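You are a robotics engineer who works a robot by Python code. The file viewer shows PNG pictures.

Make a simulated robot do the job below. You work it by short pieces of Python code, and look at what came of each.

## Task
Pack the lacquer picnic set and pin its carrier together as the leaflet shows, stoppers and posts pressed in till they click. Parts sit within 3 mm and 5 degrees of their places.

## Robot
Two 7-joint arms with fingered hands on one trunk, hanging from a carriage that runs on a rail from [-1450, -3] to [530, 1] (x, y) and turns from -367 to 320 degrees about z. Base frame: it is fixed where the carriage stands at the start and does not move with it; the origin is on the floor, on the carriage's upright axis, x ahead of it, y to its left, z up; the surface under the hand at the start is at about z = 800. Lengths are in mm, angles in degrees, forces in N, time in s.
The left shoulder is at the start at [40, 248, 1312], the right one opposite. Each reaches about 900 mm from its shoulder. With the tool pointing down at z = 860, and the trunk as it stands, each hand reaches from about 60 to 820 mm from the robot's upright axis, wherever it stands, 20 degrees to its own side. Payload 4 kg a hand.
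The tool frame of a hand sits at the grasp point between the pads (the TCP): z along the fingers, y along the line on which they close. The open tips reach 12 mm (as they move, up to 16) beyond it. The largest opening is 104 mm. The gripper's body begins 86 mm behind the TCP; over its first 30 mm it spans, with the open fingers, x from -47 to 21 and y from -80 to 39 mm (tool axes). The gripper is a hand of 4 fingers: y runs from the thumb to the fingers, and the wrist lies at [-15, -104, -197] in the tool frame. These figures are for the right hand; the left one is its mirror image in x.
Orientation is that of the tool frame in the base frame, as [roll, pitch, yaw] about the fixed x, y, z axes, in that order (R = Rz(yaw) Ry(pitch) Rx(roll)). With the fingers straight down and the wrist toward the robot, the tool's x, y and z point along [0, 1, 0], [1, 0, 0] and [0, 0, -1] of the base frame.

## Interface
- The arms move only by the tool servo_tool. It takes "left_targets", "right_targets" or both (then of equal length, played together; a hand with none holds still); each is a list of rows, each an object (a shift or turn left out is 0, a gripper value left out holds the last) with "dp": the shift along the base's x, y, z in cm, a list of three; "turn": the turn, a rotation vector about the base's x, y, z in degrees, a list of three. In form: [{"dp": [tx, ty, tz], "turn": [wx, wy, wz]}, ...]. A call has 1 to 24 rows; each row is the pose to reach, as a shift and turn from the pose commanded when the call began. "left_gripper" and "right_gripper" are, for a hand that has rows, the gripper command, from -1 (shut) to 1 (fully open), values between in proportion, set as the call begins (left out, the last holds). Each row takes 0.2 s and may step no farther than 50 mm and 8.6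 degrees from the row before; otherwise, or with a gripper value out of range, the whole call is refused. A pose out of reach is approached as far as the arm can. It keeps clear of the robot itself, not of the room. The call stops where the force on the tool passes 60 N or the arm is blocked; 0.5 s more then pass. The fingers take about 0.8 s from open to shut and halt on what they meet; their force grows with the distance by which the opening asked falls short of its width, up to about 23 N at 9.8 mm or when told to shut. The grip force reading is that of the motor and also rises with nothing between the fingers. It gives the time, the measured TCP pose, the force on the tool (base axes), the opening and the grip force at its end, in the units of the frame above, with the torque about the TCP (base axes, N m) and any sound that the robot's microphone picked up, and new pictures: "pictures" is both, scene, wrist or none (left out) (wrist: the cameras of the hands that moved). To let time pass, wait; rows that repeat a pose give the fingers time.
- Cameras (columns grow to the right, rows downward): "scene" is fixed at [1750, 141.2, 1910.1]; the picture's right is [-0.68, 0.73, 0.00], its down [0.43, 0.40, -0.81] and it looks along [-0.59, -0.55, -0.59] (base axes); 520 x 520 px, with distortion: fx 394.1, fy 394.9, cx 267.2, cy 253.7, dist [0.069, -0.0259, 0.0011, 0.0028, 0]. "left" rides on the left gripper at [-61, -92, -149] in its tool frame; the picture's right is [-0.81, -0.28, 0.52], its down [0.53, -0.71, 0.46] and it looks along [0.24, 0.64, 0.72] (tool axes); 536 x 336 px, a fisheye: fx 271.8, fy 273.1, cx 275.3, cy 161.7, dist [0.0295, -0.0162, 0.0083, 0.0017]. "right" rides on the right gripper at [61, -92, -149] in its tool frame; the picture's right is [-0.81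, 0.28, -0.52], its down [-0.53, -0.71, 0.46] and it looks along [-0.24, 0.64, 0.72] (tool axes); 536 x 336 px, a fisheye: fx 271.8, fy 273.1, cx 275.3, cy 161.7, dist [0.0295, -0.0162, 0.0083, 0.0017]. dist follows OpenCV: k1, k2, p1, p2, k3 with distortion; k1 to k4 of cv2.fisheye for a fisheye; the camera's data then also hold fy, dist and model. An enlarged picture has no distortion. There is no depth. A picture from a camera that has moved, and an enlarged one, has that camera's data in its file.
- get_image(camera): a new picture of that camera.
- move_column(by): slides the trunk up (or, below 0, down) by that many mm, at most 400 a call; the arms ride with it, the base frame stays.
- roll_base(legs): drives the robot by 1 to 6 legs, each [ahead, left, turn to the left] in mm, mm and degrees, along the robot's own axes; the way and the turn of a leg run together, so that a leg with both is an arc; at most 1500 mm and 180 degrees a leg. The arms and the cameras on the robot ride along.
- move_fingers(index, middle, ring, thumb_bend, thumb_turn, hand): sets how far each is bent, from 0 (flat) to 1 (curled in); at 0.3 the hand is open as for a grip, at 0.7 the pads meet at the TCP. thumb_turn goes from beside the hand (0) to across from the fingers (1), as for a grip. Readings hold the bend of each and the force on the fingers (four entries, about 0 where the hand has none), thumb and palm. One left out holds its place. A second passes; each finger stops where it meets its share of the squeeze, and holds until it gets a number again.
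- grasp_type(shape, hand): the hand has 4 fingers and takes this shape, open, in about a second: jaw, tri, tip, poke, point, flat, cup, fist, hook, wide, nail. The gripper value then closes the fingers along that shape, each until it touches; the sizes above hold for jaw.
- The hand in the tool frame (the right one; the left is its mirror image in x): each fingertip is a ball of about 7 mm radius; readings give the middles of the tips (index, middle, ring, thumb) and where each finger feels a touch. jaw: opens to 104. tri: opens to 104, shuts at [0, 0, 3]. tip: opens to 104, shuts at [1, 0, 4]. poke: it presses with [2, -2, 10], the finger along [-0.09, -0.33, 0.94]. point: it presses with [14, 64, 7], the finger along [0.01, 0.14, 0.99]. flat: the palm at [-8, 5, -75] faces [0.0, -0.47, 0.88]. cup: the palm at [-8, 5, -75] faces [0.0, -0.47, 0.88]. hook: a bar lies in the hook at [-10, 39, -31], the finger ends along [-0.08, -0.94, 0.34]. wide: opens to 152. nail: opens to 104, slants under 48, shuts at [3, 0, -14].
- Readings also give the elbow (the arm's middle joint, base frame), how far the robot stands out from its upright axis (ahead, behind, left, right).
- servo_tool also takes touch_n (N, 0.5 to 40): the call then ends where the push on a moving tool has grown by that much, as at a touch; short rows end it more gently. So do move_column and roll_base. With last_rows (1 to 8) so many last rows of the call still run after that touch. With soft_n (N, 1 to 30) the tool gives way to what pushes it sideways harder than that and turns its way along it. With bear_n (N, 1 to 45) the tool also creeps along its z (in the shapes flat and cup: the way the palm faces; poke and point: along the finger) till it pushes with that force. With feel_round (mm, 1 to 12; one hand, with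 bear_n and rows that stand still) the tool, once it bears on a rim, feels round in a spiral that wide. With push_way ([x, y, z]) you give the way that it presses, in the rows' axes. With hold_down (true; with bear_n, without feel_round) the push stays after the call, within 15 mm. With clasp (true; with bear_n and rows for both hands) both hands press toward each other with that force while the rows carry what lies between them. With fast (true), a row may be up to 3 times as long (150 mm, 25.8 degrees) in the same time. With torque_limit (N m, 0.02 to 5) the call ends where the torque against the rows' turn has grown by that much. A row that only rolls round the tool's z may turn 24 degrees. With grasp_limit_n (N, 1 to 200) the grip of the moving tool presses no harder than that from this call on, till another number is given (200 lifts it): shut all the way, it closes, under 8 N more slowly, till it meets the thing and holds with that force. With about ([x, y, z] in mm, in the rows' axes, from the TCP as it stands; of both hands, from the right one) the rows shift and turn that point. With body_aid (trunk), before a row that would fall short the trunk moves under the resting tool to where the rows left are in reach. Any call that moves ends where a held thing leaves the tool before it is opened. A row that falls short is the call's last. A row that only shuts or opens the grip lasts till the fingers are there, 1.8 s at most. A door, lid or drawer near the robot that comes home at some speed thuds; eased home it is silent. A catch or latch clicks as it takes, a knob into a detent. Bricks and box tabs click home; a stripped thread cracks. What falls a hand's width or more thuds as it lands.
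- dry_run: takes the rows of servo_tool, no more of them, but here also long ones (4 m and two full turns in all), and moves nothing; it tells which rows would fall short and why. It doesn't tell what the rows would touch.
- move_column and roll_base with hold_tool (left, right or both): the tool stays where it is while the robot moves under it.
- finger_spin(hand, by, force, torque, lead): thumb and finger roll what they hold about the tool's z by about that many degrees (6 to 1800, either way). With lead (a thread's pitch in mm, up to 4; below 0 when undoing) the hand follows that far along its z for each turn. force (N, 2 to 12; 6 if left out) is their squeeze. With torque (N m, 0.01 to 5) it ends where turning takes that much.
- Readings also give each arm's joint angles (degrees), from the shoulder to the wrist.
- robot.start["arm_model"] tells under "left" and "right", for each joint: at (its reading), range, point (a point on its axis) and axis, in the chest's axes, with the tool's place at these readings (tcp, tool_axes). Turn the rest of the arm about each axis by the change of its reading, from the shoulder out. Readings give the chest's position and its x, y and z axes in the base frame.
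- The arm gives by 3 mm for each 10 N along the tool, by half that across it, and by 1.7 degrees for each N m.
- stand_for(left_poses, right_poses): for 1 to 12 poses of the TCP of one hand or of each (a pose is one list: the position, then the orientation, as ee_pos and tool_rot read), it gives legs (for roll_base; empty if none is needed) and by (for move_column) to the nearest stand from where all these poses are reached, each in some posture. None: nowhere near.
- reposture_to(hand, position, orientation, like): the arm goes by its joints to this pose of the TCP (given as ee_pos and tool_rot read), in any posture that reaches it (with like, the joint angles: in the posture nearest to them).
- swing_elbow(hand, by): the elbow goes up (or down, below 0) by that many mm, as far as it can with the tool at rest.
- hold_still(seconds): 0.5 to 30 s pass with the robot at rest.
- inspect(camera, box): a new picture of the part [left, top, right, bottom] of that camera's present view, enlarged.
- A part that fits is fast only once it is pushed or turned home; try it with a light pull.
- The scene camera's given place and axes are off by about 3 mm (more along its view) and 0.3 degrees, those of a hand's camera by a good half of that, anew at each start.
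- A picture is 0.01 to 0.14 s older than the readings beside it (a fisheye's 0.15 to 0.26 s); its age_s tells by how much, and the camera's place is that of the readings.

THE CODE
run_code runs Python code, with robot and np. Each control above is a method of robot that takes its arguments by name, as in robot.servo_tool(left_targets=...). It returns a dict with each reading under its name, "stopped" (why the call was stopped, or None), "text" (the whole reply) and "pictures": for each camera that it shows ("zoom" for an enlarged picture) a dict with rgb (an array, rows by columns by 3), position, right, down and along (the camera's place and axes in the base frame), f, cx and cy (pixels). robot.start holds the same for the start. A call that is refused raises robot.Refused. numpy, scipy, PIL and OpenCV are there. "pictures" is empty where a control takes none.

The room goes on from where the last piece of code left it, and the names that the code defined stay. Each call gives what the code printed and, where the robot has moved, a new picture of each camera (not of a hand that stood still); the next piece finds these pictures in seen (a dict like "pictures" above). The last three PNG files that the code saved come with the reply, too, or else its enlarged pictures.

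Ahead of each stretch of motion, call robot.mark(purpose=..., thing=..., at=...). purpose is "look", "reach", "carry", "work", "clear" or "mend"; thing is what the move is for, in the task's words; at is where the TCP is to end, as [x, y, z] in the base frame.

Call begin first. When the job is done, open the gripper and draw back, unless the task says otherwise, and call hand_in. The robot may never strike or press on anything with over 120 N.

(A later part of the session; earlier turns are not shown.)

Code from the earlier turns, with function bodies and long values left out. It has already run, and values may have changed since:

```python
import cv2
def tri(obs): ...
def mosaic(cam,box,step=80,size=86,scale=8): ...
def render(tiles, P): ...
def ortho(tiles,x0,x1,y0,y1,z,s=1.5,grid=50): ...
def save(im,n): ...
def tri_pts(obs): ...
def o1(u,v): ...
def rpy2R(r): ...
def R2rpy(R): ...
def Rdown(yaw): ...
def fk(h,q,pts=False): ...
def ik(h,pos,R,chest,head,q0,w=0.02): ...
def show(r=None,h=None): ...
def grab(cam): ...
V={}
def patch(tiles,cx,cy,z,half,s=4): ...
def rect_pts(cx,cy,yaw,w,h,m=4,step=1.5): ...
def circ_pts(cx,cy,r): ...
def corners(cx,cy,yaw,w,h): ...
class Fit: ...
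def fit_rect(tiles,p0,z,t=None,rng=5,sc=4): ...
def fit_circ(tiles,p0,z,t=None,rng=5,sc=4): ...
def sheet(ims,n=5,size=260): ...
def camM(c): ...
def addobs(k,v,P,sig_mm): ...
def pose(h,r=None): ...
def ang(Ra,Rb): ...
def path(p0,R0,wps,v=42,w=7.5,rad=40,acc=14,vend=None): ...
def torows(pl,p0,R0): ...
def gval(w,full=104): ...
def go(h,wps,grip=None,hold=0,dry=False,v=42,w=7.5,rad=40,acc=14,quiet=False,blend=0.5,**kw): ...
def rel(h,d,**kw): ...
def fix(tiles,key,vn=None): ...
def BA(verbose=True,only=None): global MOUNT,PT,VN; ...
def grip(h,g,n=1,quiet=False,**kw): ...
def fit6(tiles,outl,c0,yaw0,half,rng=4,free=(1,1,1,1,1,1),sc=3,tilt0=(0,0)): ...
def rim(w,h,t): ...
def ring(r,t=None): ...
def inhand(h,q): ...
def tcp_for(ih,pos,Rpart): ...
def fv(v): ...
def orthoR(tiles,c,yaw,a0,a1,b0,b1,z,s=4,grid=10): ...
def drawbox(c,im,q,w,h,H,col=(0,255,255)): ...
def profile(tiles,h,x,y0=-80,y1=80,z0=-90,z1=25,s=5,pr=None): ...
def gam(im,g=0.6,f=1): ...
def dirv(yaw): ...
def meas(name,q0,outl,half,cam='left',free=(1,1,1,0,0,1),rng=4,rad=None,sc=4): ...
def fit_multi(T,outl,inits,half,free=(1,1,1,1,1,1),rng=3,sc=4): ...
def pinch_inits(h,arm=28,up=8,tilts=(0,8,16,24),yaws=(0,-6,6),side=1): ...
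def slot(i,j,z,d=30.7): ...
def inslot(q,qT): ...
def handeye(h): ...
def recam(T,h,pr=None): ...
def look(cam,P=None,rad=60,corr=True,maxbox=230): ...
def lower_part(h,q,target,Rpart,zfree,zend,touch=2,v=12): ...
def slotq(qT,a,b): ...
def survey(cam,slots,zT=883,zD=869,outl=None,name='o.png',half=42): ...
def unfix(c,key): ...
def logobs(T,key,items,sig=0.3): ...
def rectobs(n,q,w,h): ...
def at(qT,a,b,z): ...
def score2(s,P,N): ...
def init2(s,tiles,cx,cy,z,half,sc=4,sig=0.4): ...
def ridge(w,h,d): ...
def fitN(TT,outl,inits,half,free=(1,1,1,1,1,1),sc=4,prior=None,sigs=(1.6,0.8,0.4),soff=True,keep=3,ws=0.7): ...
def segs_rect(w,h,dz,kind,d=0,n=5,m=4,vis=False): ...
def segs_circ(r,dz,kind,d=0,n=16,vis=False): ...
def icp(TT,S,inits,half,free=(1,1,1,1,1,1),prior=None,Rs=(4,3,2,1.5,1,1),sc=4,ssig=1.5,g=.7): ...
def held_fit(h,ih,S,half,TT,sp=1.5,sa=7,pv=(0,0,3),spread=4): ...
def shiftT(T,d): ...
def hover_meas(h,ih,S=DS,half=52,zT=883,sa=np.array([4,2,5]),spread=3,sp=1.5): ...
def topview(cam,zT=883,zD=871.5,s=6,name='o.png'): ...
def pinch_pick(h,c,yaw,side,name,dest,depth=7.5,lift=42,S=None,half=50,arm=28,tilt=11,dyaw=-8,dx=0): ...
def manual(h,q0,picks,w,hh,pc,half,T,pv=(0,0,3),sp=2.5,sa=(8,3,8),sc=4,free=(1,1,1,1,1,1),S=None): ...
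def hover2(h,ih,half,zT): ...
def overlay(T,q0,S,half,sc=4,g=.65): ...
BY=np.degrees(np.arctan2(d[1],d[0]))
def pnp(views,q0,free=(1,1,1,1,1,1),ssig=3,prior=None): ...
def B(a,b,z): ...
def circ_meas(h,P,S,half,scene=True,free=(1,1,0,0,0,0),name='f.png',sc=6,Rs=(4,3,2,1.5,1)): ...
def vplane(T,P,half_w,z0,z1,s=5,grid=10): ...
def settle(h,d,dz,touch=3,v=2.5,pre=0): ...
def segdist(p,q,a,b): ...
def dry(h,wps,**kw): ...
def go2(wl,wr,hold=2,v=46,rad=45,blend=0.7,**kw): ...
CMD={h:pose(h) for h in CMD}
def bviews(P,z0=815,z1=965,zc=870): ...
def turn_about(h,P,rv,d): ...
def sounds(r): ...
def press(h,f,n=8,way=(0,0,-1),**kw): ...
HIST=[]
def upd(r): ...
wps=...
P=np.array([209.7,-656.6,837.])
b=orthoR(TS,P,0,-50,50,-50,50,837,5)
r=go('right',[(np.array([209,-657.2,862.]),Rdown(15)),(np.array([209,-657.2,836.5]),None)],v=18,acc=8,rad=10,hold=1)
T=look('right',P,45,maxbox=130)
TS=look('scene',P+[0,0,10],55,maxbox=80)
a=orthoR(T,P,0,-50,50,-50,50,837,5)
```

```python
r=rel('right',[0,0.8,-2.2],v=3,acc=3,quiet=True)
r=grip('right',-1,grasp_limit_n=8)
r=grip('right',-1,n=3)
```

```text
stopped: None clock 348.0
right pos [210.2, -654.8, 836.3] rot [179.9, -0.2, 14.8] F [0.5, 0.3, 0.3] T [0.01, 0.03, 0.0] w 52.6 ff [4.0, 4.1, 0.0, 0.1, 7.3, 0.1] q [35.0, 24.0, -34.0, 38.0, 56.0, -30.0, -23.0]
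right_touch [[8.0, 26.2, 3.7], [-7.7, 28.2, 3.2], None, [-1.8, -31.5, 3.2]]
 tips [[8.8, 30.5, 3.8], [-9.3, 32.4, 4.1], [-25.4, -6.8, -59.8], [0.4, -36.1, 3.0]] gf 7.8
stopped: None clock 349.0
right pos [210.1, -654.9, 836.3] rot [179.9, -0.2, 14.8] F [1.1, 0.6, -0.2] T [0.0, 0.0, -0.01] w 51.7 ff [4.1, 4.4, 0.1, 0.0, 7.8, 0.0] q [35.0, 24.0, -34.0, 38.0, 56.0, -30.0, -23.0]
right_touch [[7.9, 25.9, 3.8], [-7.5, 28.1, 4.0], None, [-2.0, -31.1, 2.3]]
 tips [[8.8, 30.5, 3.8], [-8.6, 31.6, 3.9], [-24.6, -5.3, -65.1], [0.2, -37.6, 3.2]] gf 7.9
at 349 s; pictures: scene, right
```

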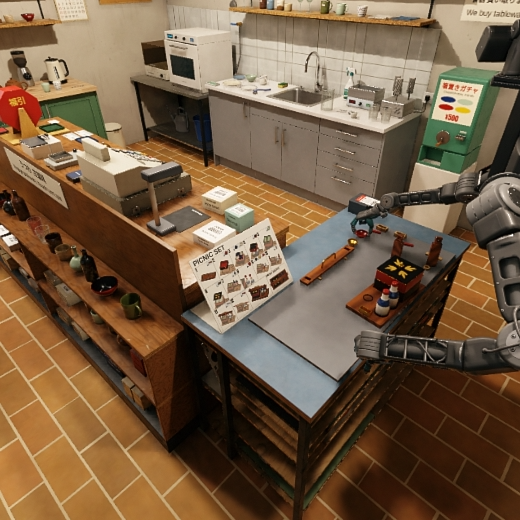

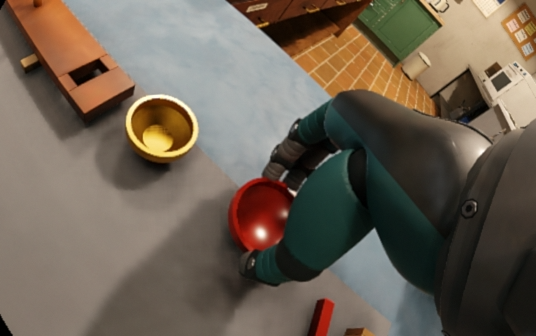

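```python
robot.mark(purpose='carry',thing='red cup',at=[607,-377,858])
p0=CMD['right'][0]
wps=[(p0+[0,0,50],None),(np.array([330,-610,925.]),Rdown(20)),(np.array([610,-520,925.]),Rdown(60)),(np.array([607.3,-376.6,885.]),Rdown(65))]
if dry('right',wps): r=go('right',wps,hold=3,v=40)
PR=np.array([607.3,-376.6,837.])
def cupviews(P,z0=825,z1=905,hw=42,s=6):
    T=look('right',np.r_[P[:2],(z0+z1)/2],48,maxbox=130);TS=look('scene',np.r_[P[:2],(z0+z1)/2],50,maxbox=80)
    save(np.hstack([vplane(TS,P,hw,z0,z1,s),vplane(T,P,hw,z0-40,z1+40,s)[:int((z1-z0+80)*s)][::2]][:2]) if False else np.hstack([vplane(TS,P,hw,z0,z1,s),cv2.resize(vplane(T,P,hw,z0-40,z1+40,s),(int(2*hw*s),int((z1-z0)*s)),interpolation=cv2.INTER_AREA)]),'v.png')
    for t in (TS,T): d=P[:2]-t[0]['position'][:2];L=np.linalg.norm(d);d/=L;print('t',np.round([d[1],-d[0]],2),'tan',round((t[0]['position'][2]-P[2])/L,2))
    return T,TS
T,TS=cupviews(PR)
zc=CMD['right'][0][2]+1
save(np.hstack([gam(orthoR(T,PR,0,-45,45,-45,45,zc,5)),gam(orthoR(T,PR,0,-45,45,-45,45,837,5))]),'o.png');print(CMD['right'][0])
```

```text
stopped: None clock 353.3
right pos [608.3, -374.2, 885.7] rot [-179.7, 0.0, 65.2] F [0.2, -1.1, 0.8] T [-0.02, -0.01, -0.01] w 51.6 ff [4.0, 4.2, 0.0, 0.0, 7.6, 0.0] q [18.0, 18.0, -62.0, 92.0, 28.0, -49.0, -6.0]
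right_touch [[8.4, 25.8, 3.5], [-7.5, 27.7, 4.5], None, [-1.3, -31.2, 2.9]]
t [-0.41  0.91] tan 0.85
t [-0.87 -0.5 ] tan 1.82
[ 607.8  -375.4   885.35]
at 353 s; pictures: scene, right, v.png, o.png
```

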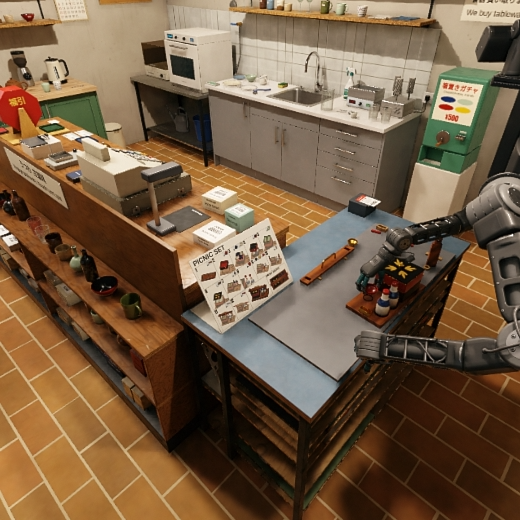

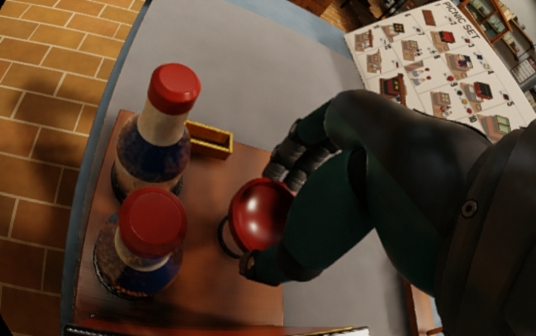

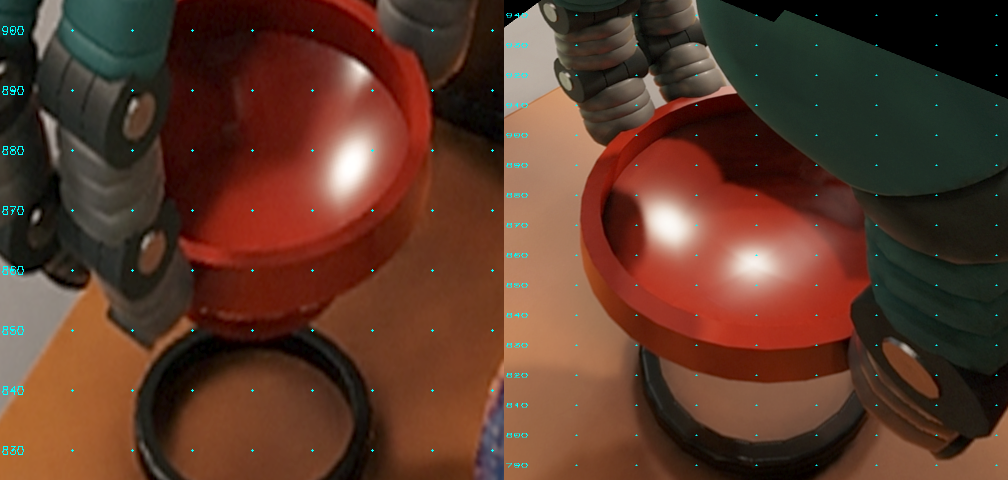

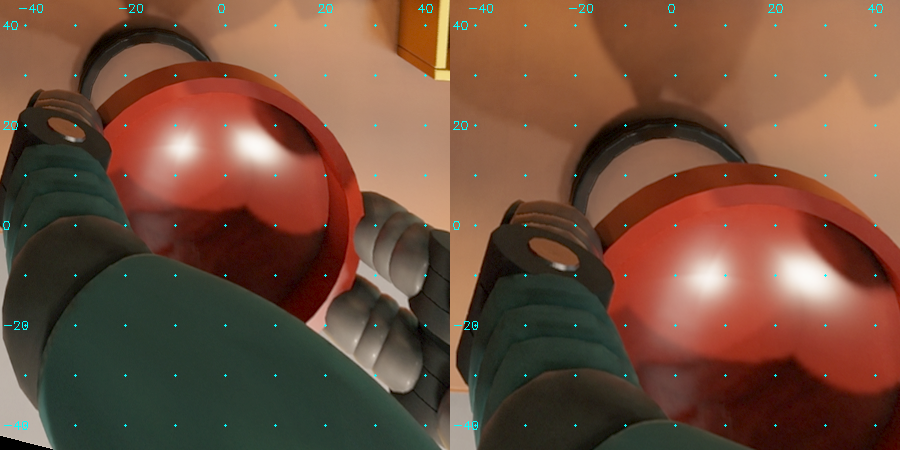

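```python
r=rel('right',[0.3,-0.2,-20],v=9,acc=6,blend=0.1,quiet=True);show(r,'right')
r=rel('right',[0,0,-12],v=2.5,acc=2.5,touch_n=2)
T,TS=cupviews(PR,815,885)
```

```text
stopped: None clock 354.4
right pos [609.5, -376.7, 865.4] rot [-179.7, 0.0, 65.2] F [-0.3, 0.1, -0.3] T [0.0, 0.0, 0.02] w 51.4 ff [4.0, 4.3, 0.1, 0.1, 7.6, 0.1] q [18.0, 17.0, -62.0, 88.0, 28.0, -46.0, -8.0]
right_touch [[7.9, 26.2, 4.0], [-7.4, 27.5, 3.7], None, [-2.6, -31.1, 2.8]]
!! short by [1.8 0.8 6.9] 0.2
stopped: stopped in row 5 (right hand): the force on the tool changed by as much as was asked; the commanded pose now lies on the row's line, as far along as the tool got clock 355.9
right pos [610.0, -374.9, 860.3] rot [-179.7, 0.0, 65.2] F [0.0, 1.2, 1.3] T [-0.02, 0.0, 0.01] w 51.5 ff [3.9, 4.2, 0.0, 0.0, 8.1, 0.1] q [18.0, 17.0, -62.0, 87.0, 28.0, -45.0, -8.0]
right_touch [[8.6, 24.8, 4.2], [-7.0, 27.4, 4.3], None, [-2.3, -32.3, 2.8]]
t [-0.41  0.91] tan 0.85
t [-0.88 -0.48] tan 1.6
at 356 s; pictures: scene, right, v.png
```

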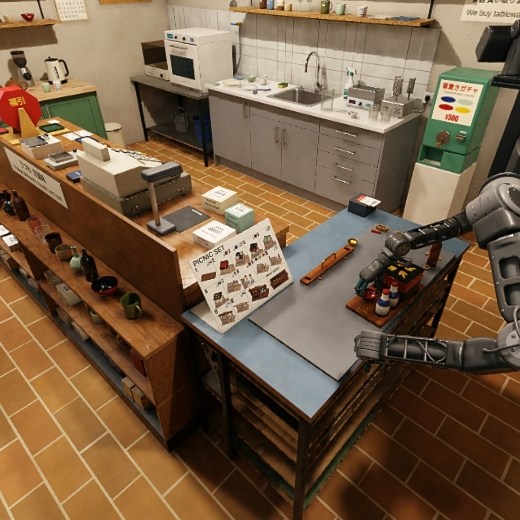

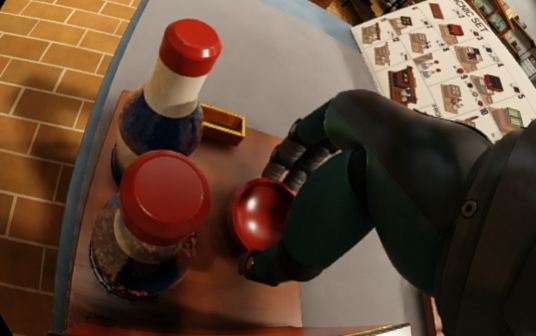

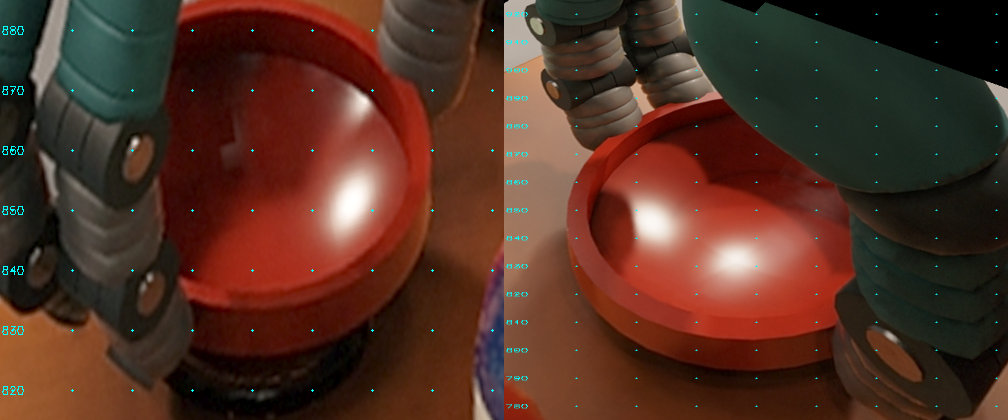

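```python
r=rel('right',[-1.8,-0.8,0.5],v=2,acc=2,blend=0.0,quiet=True);show(r,'right')
r=rel('right',[0,0,-6],v=1.5,acc=1.5,touch_n=2)
T,TS=cupviews(PR,815,885)
```

```text
stopped: None clock 356.6
right pos [607.2, -377.3, 862.0] rot [-179.8, 0.0, 65.2] F [-0.6, 0.0, -0.8] T [0.04, 0.02, 0.0] w 51.1 ff [3.9, 4.3, 0.0, 0.0, 7.7, 0.0] q [18.0, 17.0, -62.0, 87.0, 29.0, -45.0, -8.0]
right_touch [[8.1, 24.7, 4.4], [-6.6, 27.9, 4.5], None, [-1.7, -31.5, 3.9]]
!! short by [-0.9 -0.7  5.7] 0.0
stopped: stopped in row 3 (right hand): the force on the tool changed by as much as was asked; the commanded pose now lies on the row's line, as far along as the tool got clock 357.8
right pos [607.3, -376.4, 860.5] rot [-179.7, 0.0, 65.2] F [0.4, 0.8, 1.3] T [0.0, -0.04, 0.03] w 51.1 ff [3.7, 4.0, 0.1, 0.0, 7.4, 0.0] q [18.0, 17.0, -62.0, 87.0, 29.0, -45.0, -8.0]
right_touch [[7.9, 24.8, 3.8], [-6.6, 27.2, 3.6], None, [-0.9, -31.5, 3.2]]
t [-0.41  0.91] tan 0.85
t [-0.86 -0.51] tan 1.61
at 358 s; pictures: scene, v.png
```

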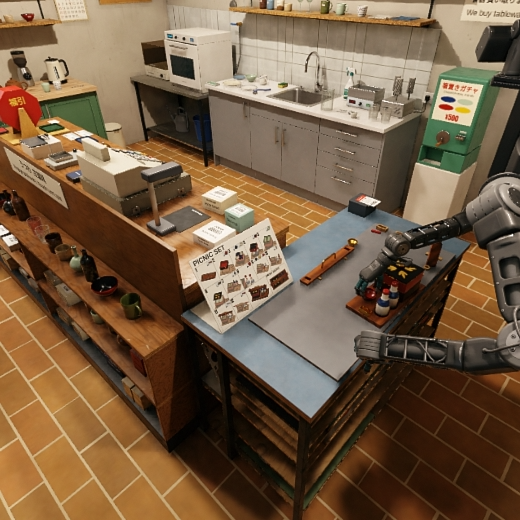

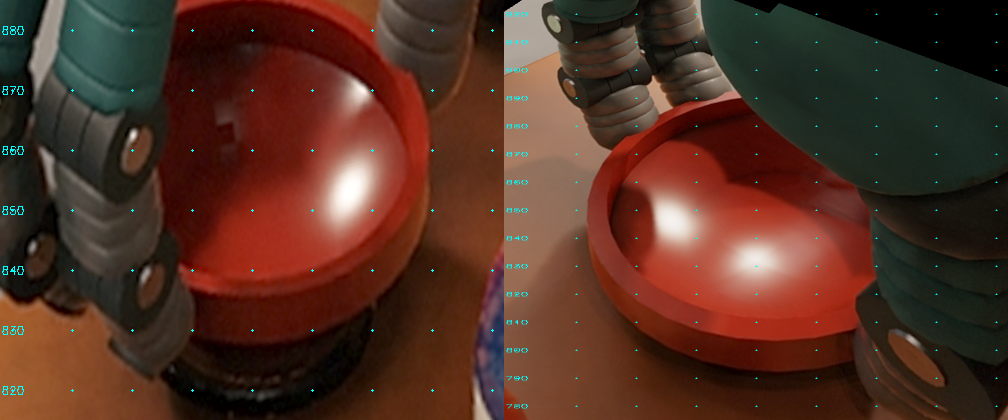

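```python
TS=look('scene',[607,-377,845],30,maxbox=50)
im=vplane(TS,PR,32,808,850,14);save(gam(im,.75),'v.png')
S=segs_circ(29.5,0,'e',n=24)+segs_circ(26.3,0,'e',n=24)
TS2=look('scene',[607,-377,860],42,maxbox=80)
q,o,val,im=icp([T,TS2],S,[np.r_[607,-377,861,0,0,0]],42,free=(1,1,1,1,1,0),sc=6,Rs=(3,2,1.5,1));print(np.round(q,1),o,val);save(im,'f.png')
```

```text
[ 605.9 -378.2  859.5   -1.4   -0.5    0. ] [0.1 0.3] [26.2]
at 358 s; pictures: v.png, f.png
```

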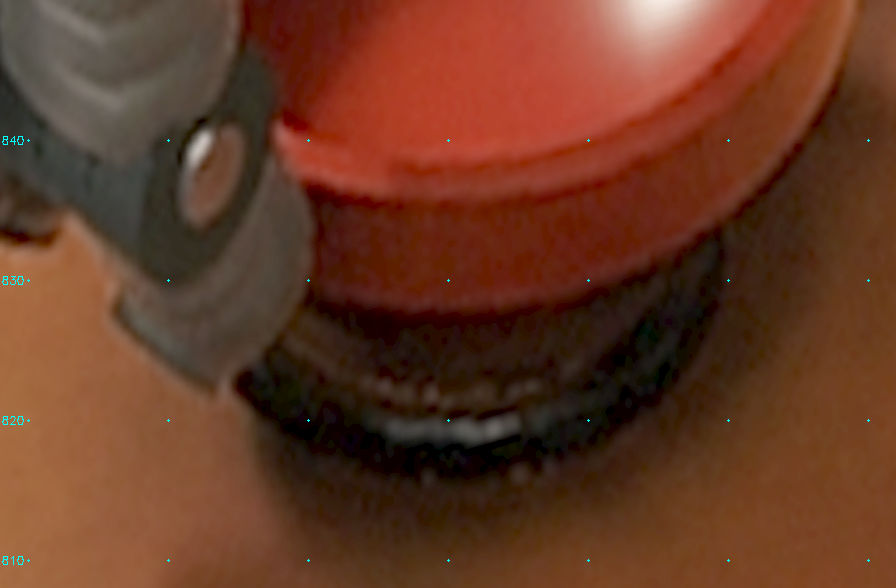

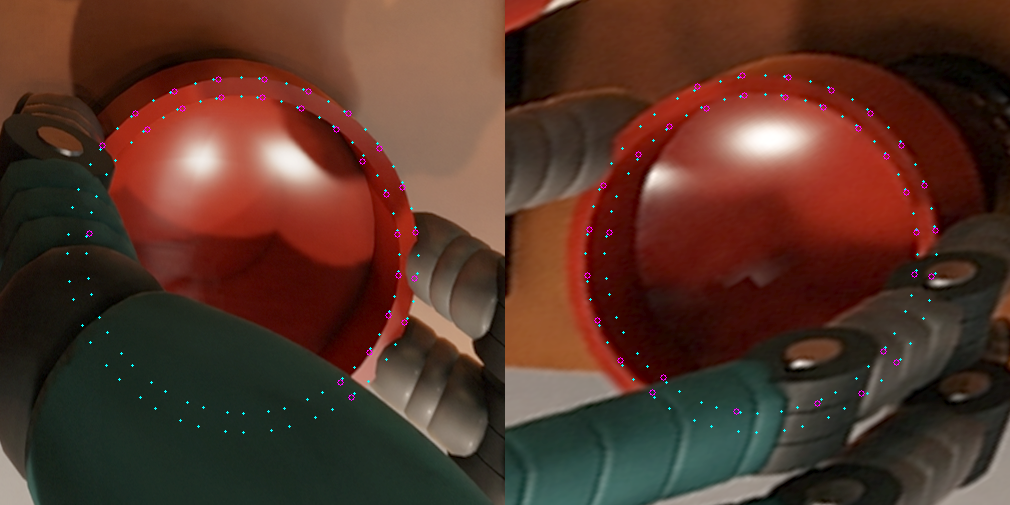

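```python
rows=[{'dp':[0.12*k/4,0.10*k/4,0]} for k in (1,2,3,4)]+[{'dp':[0.12,0.10,0]}]*4
r=upd(robot.servo_tool(right_targets=rows,bear_n=2.0,push_way=[0,0,-1]));CMD['right']=pose('right');show(r,'right')
T,TS=cupviews(PR,815,885)
```

```text
stopped: None clock 359.5
right pos [607.5, -375.4, 858.1] rot [-179.7, 0.0, 65.2] F [0.1, 0.1, 2.0] T [0.0, 0.06, -0.01] w 51.2 ff [3.3, 4.2, 0.0, 0.0, 7.4, 0.0] q [18.0, 17.0, -62.0, 87.0, 28.0, -45.0, -8.0]
right_touch [[8.7, 24.3, 3.4], [-6.8, 27.2, 3.5], None, [-1.5, -32.4, 3.7]]
t [-0.41  0.91] tan 0.85
t [-0.86 -0.5 ] tan 1.57
at 360 s; pictures: scene, v.png
```

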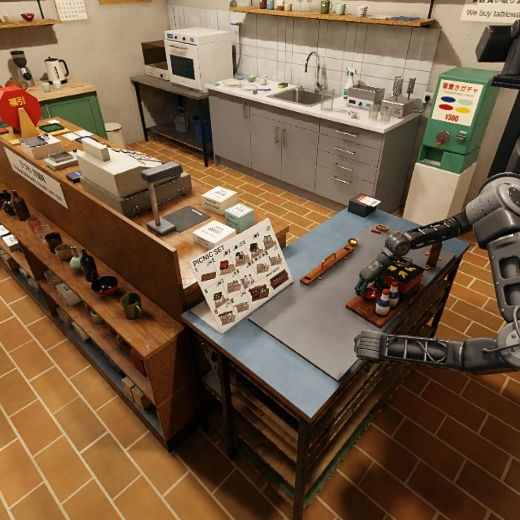

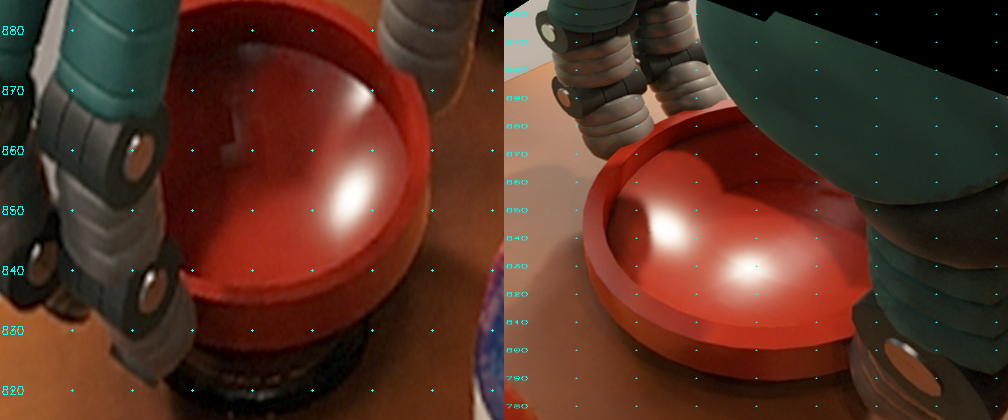

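```python
print(len(HIST));print(HIST[-1][:900])
TS=look('scene',[607,-377,845],30,maxbox=50)
im2=vplane(TS,PR,32,808,850,14);save(np.vstack([gam(im2,.75)]),'v.png')
print(PT)
```

```text
15
clock: 359.5
left_ee_pos: [950.8, -188.4, 900.4]
left_tool_rot: [-179.8, -0.3, -55.1]
left_force: [0.3, 0.1, -0.2]
left_mean force: [0.09, -0.06, 0.23]
left_wrist_torque: [0.01, -0.02, 0.01]
left_gripper_width: 34.3
left_grip_force: 0.0
left_shape: tri
left_bend: [0.57, 0.57, 0.95, 0.57, 1.0]
left_finger forces: [0.1, 0.1, 0.0, 0.1, 0.0, 0.0]
left_fingertips: [[-9.2, 24.2, 4.6], [8.7, 24.3, 4.5], [25.0, -6.4, -56.2], [0.1, -24.7, 3.0]]
left_joint angles: [-56.4, 43.4, 20.6, 108.4, 90.9, -48.7, -84.8]
left_elbow: [1001.1, 155.9, 1289.0]
right_ee_pos: [607.5, -375.4, 858.1]
right_tool_rot: [-179.7, 0.0, 65.2]
right_force: [0.1, 0.1, 2.0]
right_mean force: [-0.3, 0.12, 2.05]
right_wrist_torque: [0.0, 0.06, -0.01]
right_gripper_width: 51.2
right_grip_force: 8.0
right_shape: tri
right_bend: [0.53, 0.51, 1.0, 0.49, 1.0]
right_finger forces: [3.3, 4.2, 0.0, 0.0, 7.4, 0.0]
right_fingertips: [[8.
{'TA0': array([ 540.01006603, -265.06142604,  881.59251025]), 'TA1': array([ 407.61478421, -256.91172723,  881.58805984]), 'TA2': array([ 399.50828079, -389.24301208,  881.6016    ]), 'TA3': array([ 531.86450805, -397.3697039 ,  881.61950575]), 'b1': array([ 752.11521076, -438.68649349,  839.01973745]), 'b2': array([1044.749554  , -477.06760107,  826.92366163]), 'bot1': array([ 364.40061047, -494.42580376,  912.9274156 ]), 'bot2': array([  59.89961523, -283.92487645,  912.90204841]), 'col1': array([ 242.00544328, -299.5629692 ,  825.541909  ]), 'col2': array([ 302.146092  , -299.50465008,  825.55385531]), 'frame': array([ 469.31713915, -327.26855106,  835.71229603]), 'g1': array([ 752.01542649, -323.22560173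,  839.04829878]), 'g2': array([ 838.19030735, -439.87538082,  839.09008319]), 'gold': array([ 303.69538215, -645.41274801,  836.77111442]), 'knob': array([ 612.56212989, -524.29651566,  841.24693347]), 'red': array([ 209.74339904, -656.59428181,  836.87309689]), 'ringS': array([ 607.3442056 , -376.63260175,  836.18615787]), 'sockE': array([ 686.74876619, -341.59421723,  848.00615691]), 'sockW': array([ 387.13814284, -322.44619385,  847.9698829 ]), 'tA': array([ 922.25396545, -583.53418235,  861.58392737]), 'tB': array([ 772.32280994, -583.90775926,  861.61417099]), 'w1': array([1043.12777945, -376.48544803,  827.2862472 ]), 'w2': array([ 921.23781216, -441.99704652,  838.96764145])}
at 360 s; pictures: v.png
```

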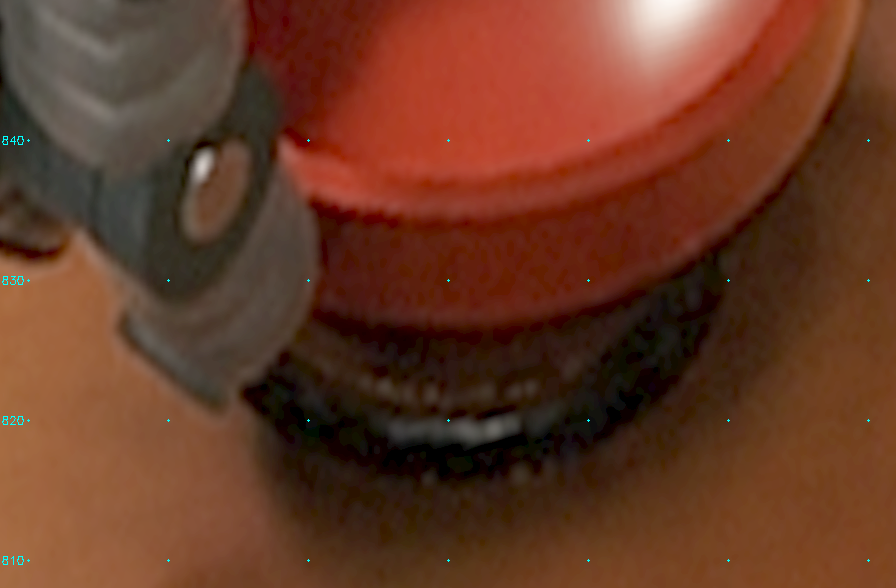

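```python
TS2=look('scene',[607,-377,860],42,maxbox=80)
S=segs_circ(29.8,0,'e',n=24)+segs_circ(26.8,0,'e',n=24)+segs_circ(29.8,-8.2,'e',n=24,vis=True)
q,o,val,im=icp([T,TS2],S,[np.r_[607,-377,z,a,b,0] for z in (858,860) for a,b in ((0,0),(3,0),(-3,0),(0,3),(0,-3))],42,free=(1,1,1,1,1,0),sc=7,Rs=(2,1.5,1));print(np.round(q,1),o,val);save(im,'f.png')
S0=fv('S0')
a=vplane(S0,PR,32,808,860,10);b=vplane(S0,PT['red'],32,798,850,10)
save(np.hstack([a,b]),'v.png')
print(list(V.keys()))
```

```text
[ 605.1 -376.8  859.5   -1.9    2.8    0. ] [-0.1 -0.9] [38.7, 34.4, 33.2, 29.2, 29.1, 28.3, 27.3, 27.0, 26.5, 25.4]
['R1', 'R0', 'L0', 'S0', 'R2', 'L2', 'L3', 'L3b', 'R3', 'L4', 'R4', 'L5', 'L6', 'L7', 'L8', 'L101', 'L102', 'L103', 'L104', 'L105', 'L106', 'L107', 'L108', 'L109', 'L110', 'R5', 'R111', 'R112', 'R6', 'R7']
at 360 s; pictures: f.png, v.png
```

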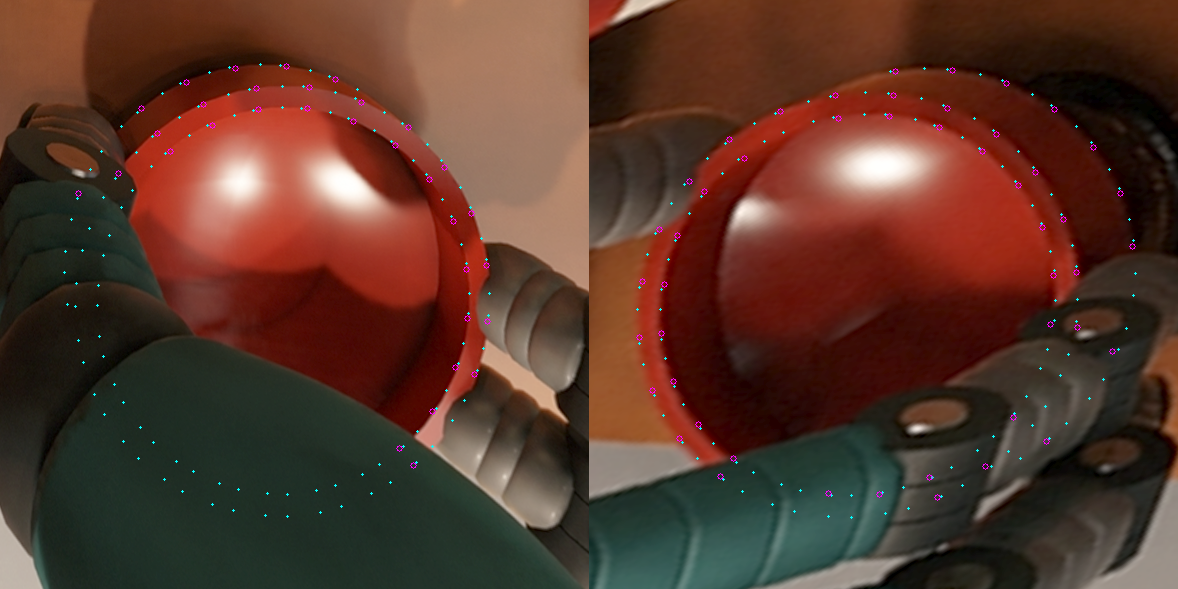

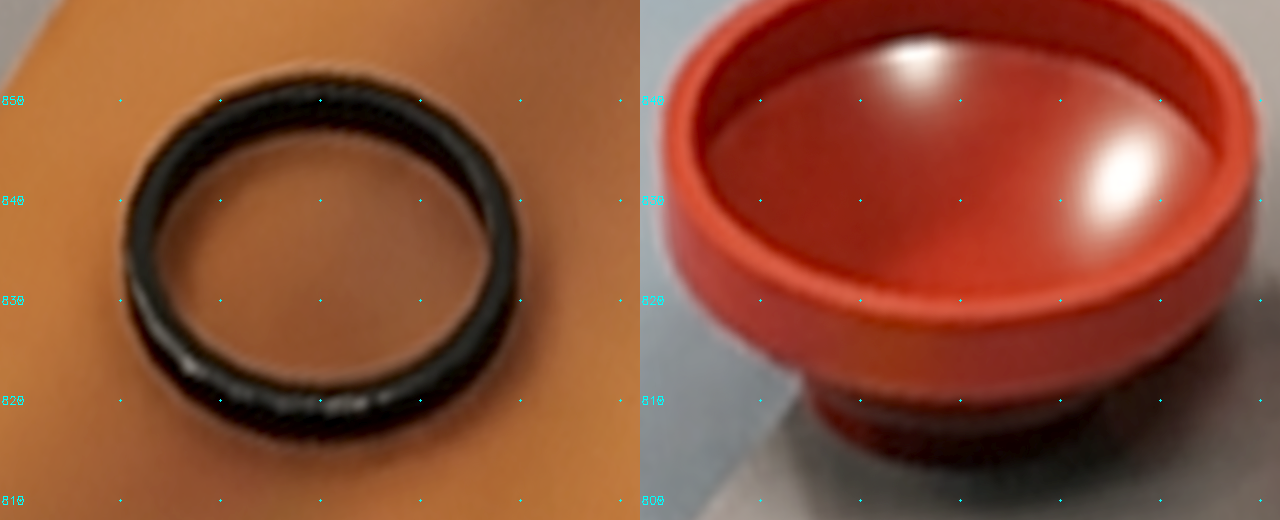

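```python
Pk=PT['sockE'];Tk=look('right',Pk,34,maxbox=130)
a=gam(orthoR(Tk,Pk,BY,-25,25,-35,35,848,8,5));b=gam(orthoR(S0,Pk,BY,-25,25,-35,35,848,8,5))
save(np.hstack([a,b]),'o.png')
T=look('right',[607,-377,860],48,maxbox=130)
save(np.hstack([gam(orthoR(T,PR,0,-40,40,-40,40,z,6)) for z in (857,860)]),'f.png')
```

```text
at 360 s; pictures: o.png, f.png
```

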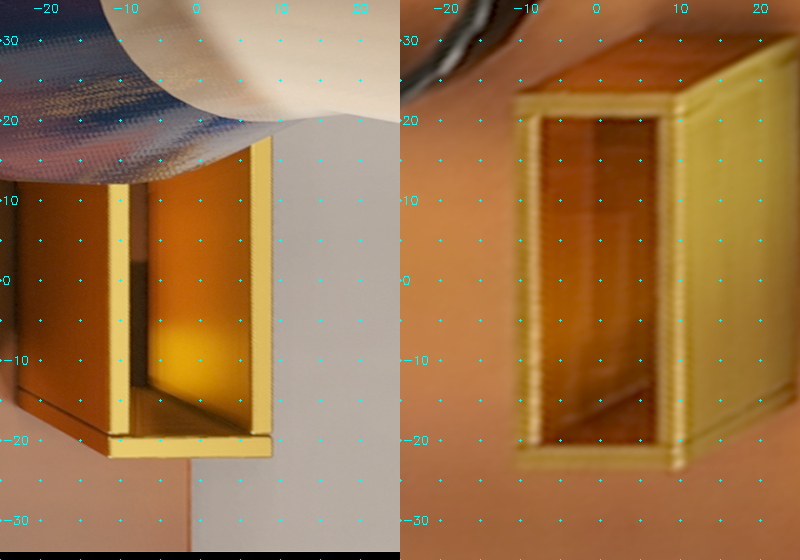

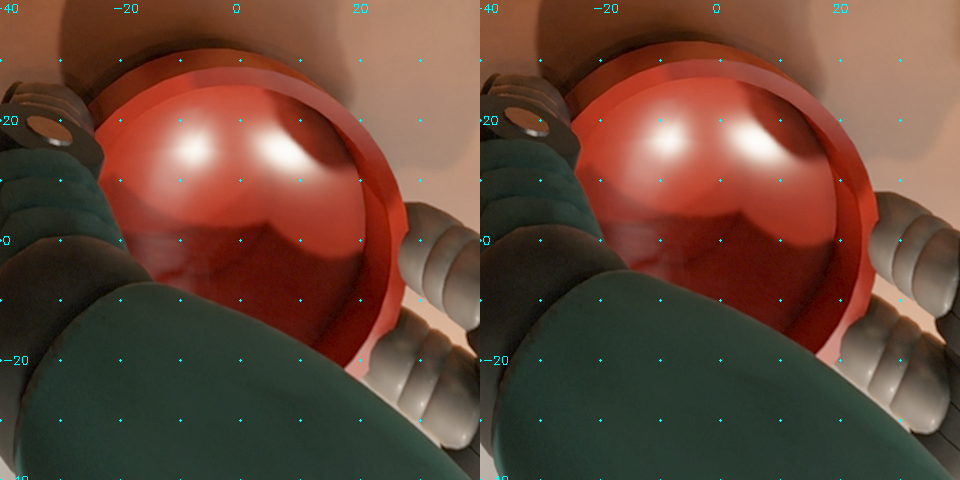

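```python
rows=[{'dp':[0.23*k/4,0.11*k/4,0]} for k in (1,2,3,4)]+[{'dp':[0.23,0.11,0]}]*4
r=upd(robot.servo_tool(right_targets=rows,bear_n=2.0,push_way=[0,0,-1]));CMD['right']=pose('right');show(r,'right');print(r['right_mean force'])
T,TS=cupviews(PR,815,895)
TS2=look('scene',[607,-377,860],42,maxbox=80)
q,o,val,im=icp([T,TS2],S,[np.r_[607,-377,z,a,b,0] for z in (857,859.5) for a,b in ((0,0),(3,0),(-3,0),(0,3),(0,-3))],42,free=(1,1,1,1,1,0),sc=7,Rs=(2,1.5,1));print(np.round(q,1),o,val);save(im,'f.png')
```

```text
stopped: None clock 361.4
right pos [609.8, -373.4, 854.7] rot [-179.7, 0.0, 65.2] F [0.2, -0.4, -0.5] T [-0.01, 0.01, -0.03] w 51.1 ff [3.4, 4.0, 0.0, 0.0, 7.1, 0.0] q [18.0, 16.0, -63.0, 86.0, 28.0, -44.0, -8.0]
right_touch [[7.9, 24.4, 3.9], [-6.5, 27.0, 4.0], None, [-1.6, -32.1, 3.3]]
[-0.08, 0.19, 0.06]
t [-0.41  0.91] tan 0.85
t [-0.88 -0.48] tan 1.53
[ 607.  -375.   856.1    0.1    1.7    0. ] [-0.2 -1.8] [36.9, 32.7, 27.4, 27.3, 23.6, 22.9, 22.5, 21.6, 19.0, 18.9]
at 361 s; pictures: scene, v.png, f.png
```

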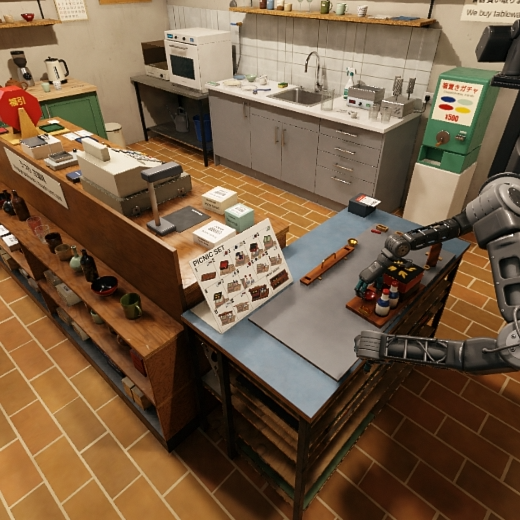

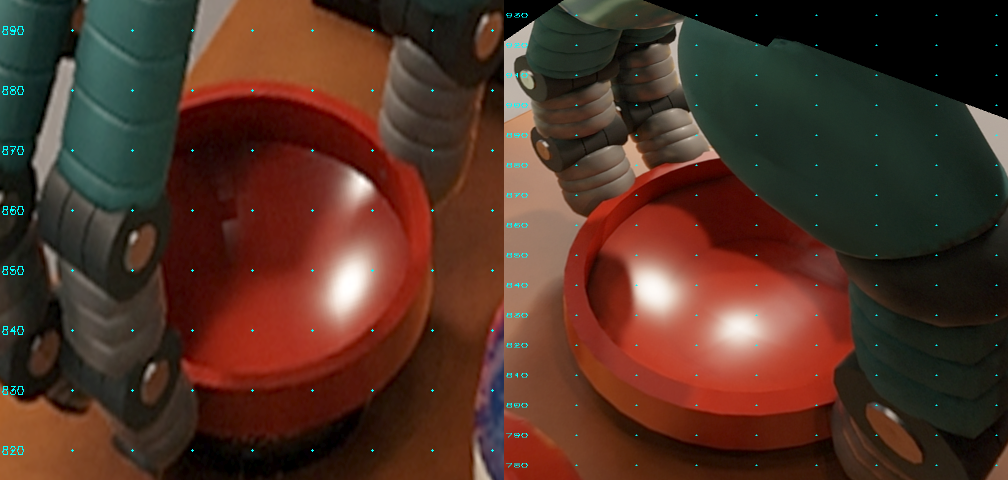

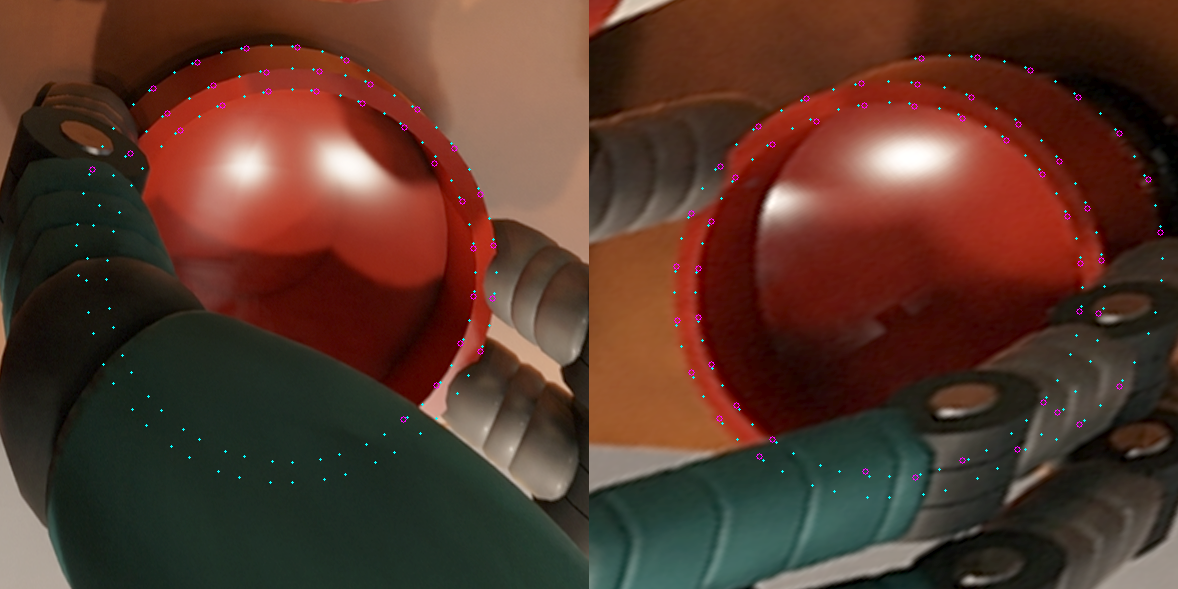

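```python
robot.mark(purpose='clear',thing='red cup',at=[610,-380,900])
r=grip('right',gval(68),quiet=True);print(r['right_gripper_width'],r['right_finger forces'])
robot.mark(purpose='reach',thing='gold cup',at=[304,-645,837])
p0=CMD['right'][0]
wps=[(p0+[0,0,45],None),(np.array([610,-520,915.]),Rdown(58)),(np.array([370,-630,910.]),Rdown(20)),(np.array([303.7,-645.4,872.]),Rdown(15))]
if dry('right',wps): r=go('right',wps,hold=3,v=40)
P=np.array([303.7,-645.4,837.])
T=look('right',P,40,maxbox=130);TS=look('scene',P,40,maxbox=80)
a=orthoR(T,P,0,-50,50,-50,50,837,5);b=orthoR(TS,P,0,-50,50,-50,50,837,5)
save(np.hstack([gam(a),gam(b)]),'o.png');print(CMD['right'][0])
TS3=look('scene',[607,-377,850],42,maxbox=80)
save(np.hstack([vplane(TS3,PR,40,805,890,6),vplane(fv('S0'),P,40,795,880,6)]),'v.png')
```

```text
67.8 [0.0, 0.0, 0.0, 0.0, 0.0, 0.1]
stopped: None clock 366.3
right pos [303.6, -643.9, 874.5] rot [179.9, 0.0, 14.9] F [-0.7, 0.0, 0.1] T [0.02, -0.04, -0.04] w 67.8 ff [0.0, 0.0, 0.0, 0.1, 0.1, 0.0] q [29.0, 23.0, -36.0, 59.0, 33.0, -39.0, 5.0]
[ 303.65 -644.65  873.25]
at 366 s; pictures: scene, right, o.png, v.png
```

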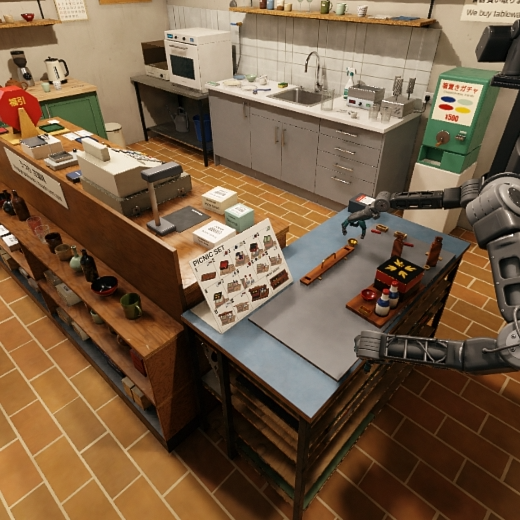

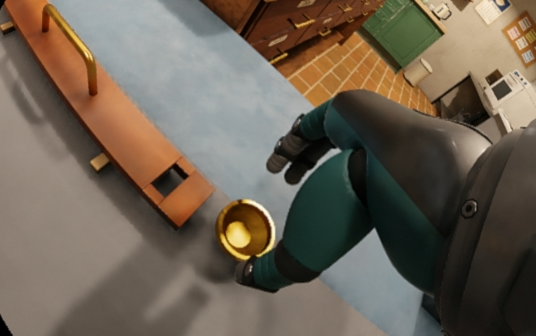

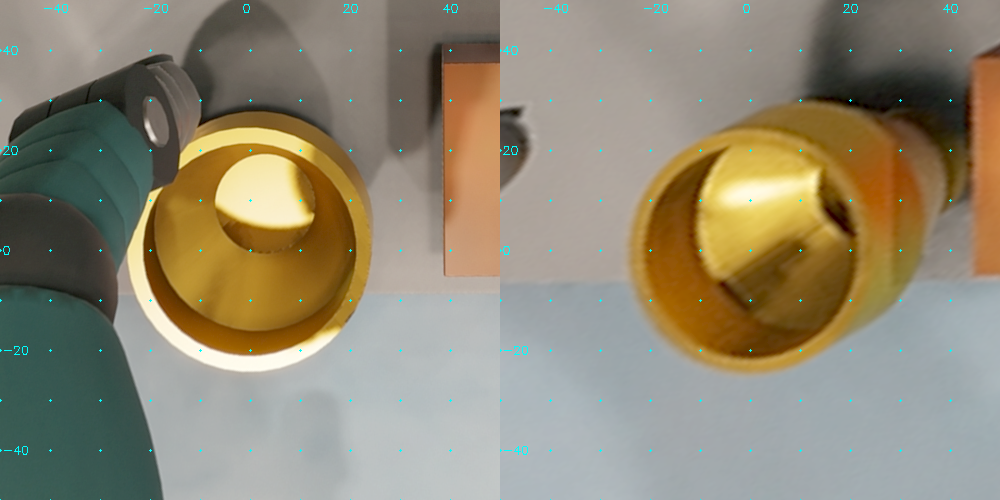

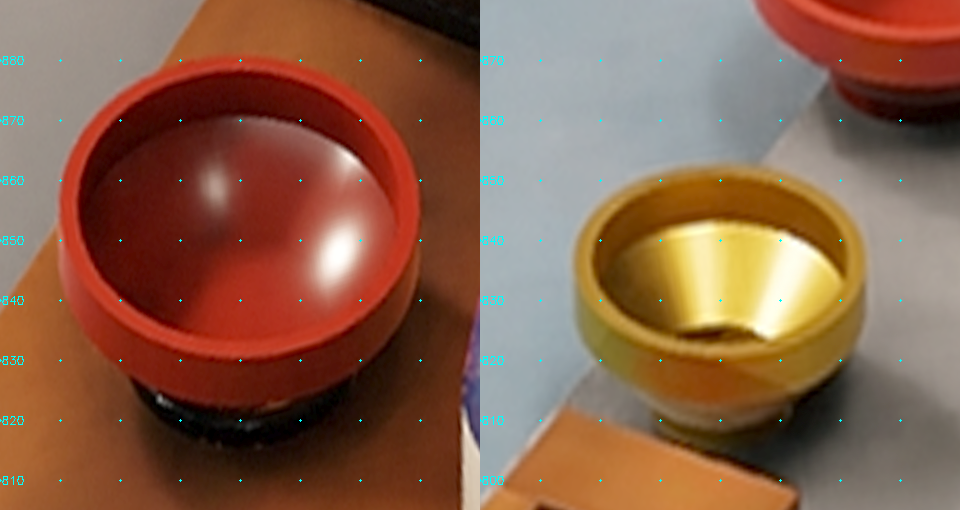

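```python
r=go('right',[(np.array([303.9,-645.2,837.8]),Rdown(15))],v=14,acc=7,hold=2)
T=look('right',P,40,maxbox=130);TS=look('scene',P+[0,0,10],50,maxbox=80)
a=orthoR(T,P,0,-50,50,-50,50,837,5)
save(np.hstack([gam(a),vplane(TS,P,50,800,900,5)]),'o.png');print(CMD['right'][0])
```

```text
stopped: None clock 367.6
right pos [305.0, -645.6, 838.8] rot [179.9, 0.0, 14.9] F [0.5, 0.2, -0.5] T [0.01, 0.0, -0.01] w 67.8 ff [0.0, 0.0, 0.0, 0.1, 0.0, 0.1] q [31.0, 20.0, -37.0, 49.0, 35.0, -32.0, 0.0]
[ 304.45 -645.4   838.3 ]
at 368 s; pictures: scene, right, o.png
```

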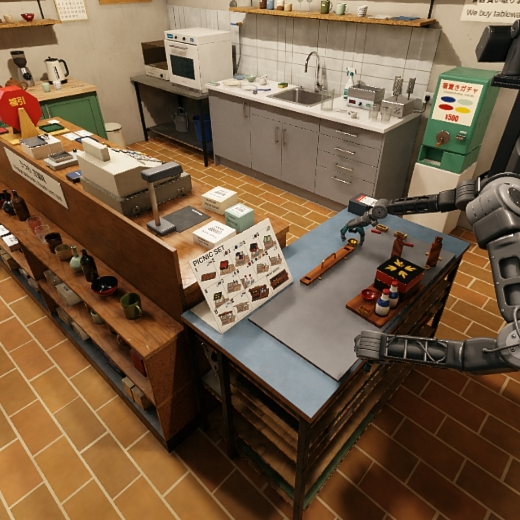

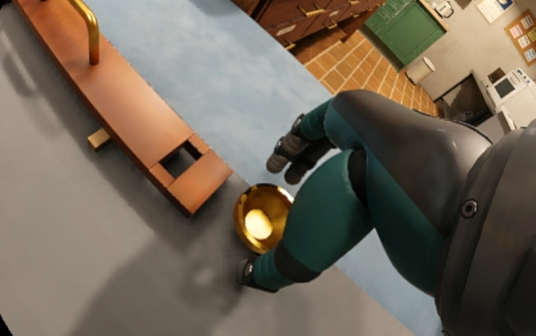

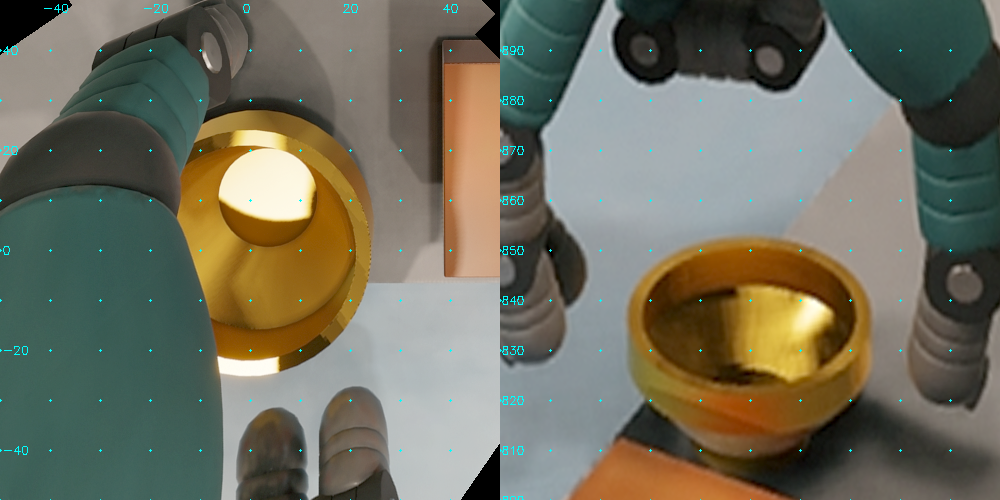

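```python
r=grip('right',-1,grasp_limit_n=6,quiet=True)
r=grip('right',-1,n=2)
def circ3(t):
    A,Bq,C=[np.array(x[:2]) for x in (t[0],t[1],t[3])];M=2*np.array([A-Bq,A-C]);c=np.linalg.solve(M,[A@A-Bq@Bq,A@A-C@C]);return np.round(c,1),round(np.linalg.norm(A-c),1)
print(circ3(r['right_touch']))
if r['right_touch'][0] and r['right_touch'][1] and r['right_touch'][3]:
    robot.mark(purpose='carry',thing='gold cup',at=[608,-376,866])
    p0=CMD['right'][0]
    wps=[(p0+[0,0,55],None),(np.array([400,-610,925.]),Rdown(22)),(np.array([610,-520,925.]),Rdown(60)),(np.array([609,-375,892.]),Rdown(65))]
    if dry('right',wps): r=go('right',wps,hold=3,v=40)
    T,TS=cupviews(PR,830,915);print(CMD['right'][0],circ3(r['right_touch']))
```

```text
stopped: None clock 369.7
right pos [304.8, -645.4, 838.7] rot [179.9, 0.0, 14.9] F [0.0, -0.5, 0.4] T [0.0, -0.05, -0.01] w 41.2 ff [2.6, 3.7, 0.1, 0.0, 6.3, 0.0] q [31.0, 20.0, -37.0, 49.0, 35.0, -32.0, 0.0]
right_touch [[6.5, 20.5, 3.6], [-8.8, 20.9, 4.0], None, [0.2, -25.5, 3.1]]
 tips [[8.4, 25.4, 2.8], [-9.3, 26.2, 4.1], [-25.1, -7.3, -61.7], [0.2, -31.2, 3.2]] gf 6.1
(array([-1.7, -1.8]), np.float64(23.8))
stopped: None clock 373.6
right pos [608.3, -375.7, 891.2] rot [179.9, 0.1, 65.2] F [-0.1, -0.8, -0.1] T [0.01, 0.01, 0.01] w 40.5 ff [2.6, 3.9, 0.0, 0.0, 6.3, 0.0] q [18.0, 18.0, -62.0, 93.0, 28.0, -49.0, -6.0]
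right_touch [[6.6, 19.9, 4.8], [-7.8, 21.1, 4.7], None, [0.5, -25.5, 2.8]]
cam differs from CMD [0.  0.  3.4] 0.29
t [-0.41  0.91] tan 0.85
t [-0.87 -0.5 ] tan 1.87
[ 608.65 -375.35  891.6 ] (array([-2.5, -2. ]), np.float64(23.7))
at 374 s; pictures: scene, right, v.png
```

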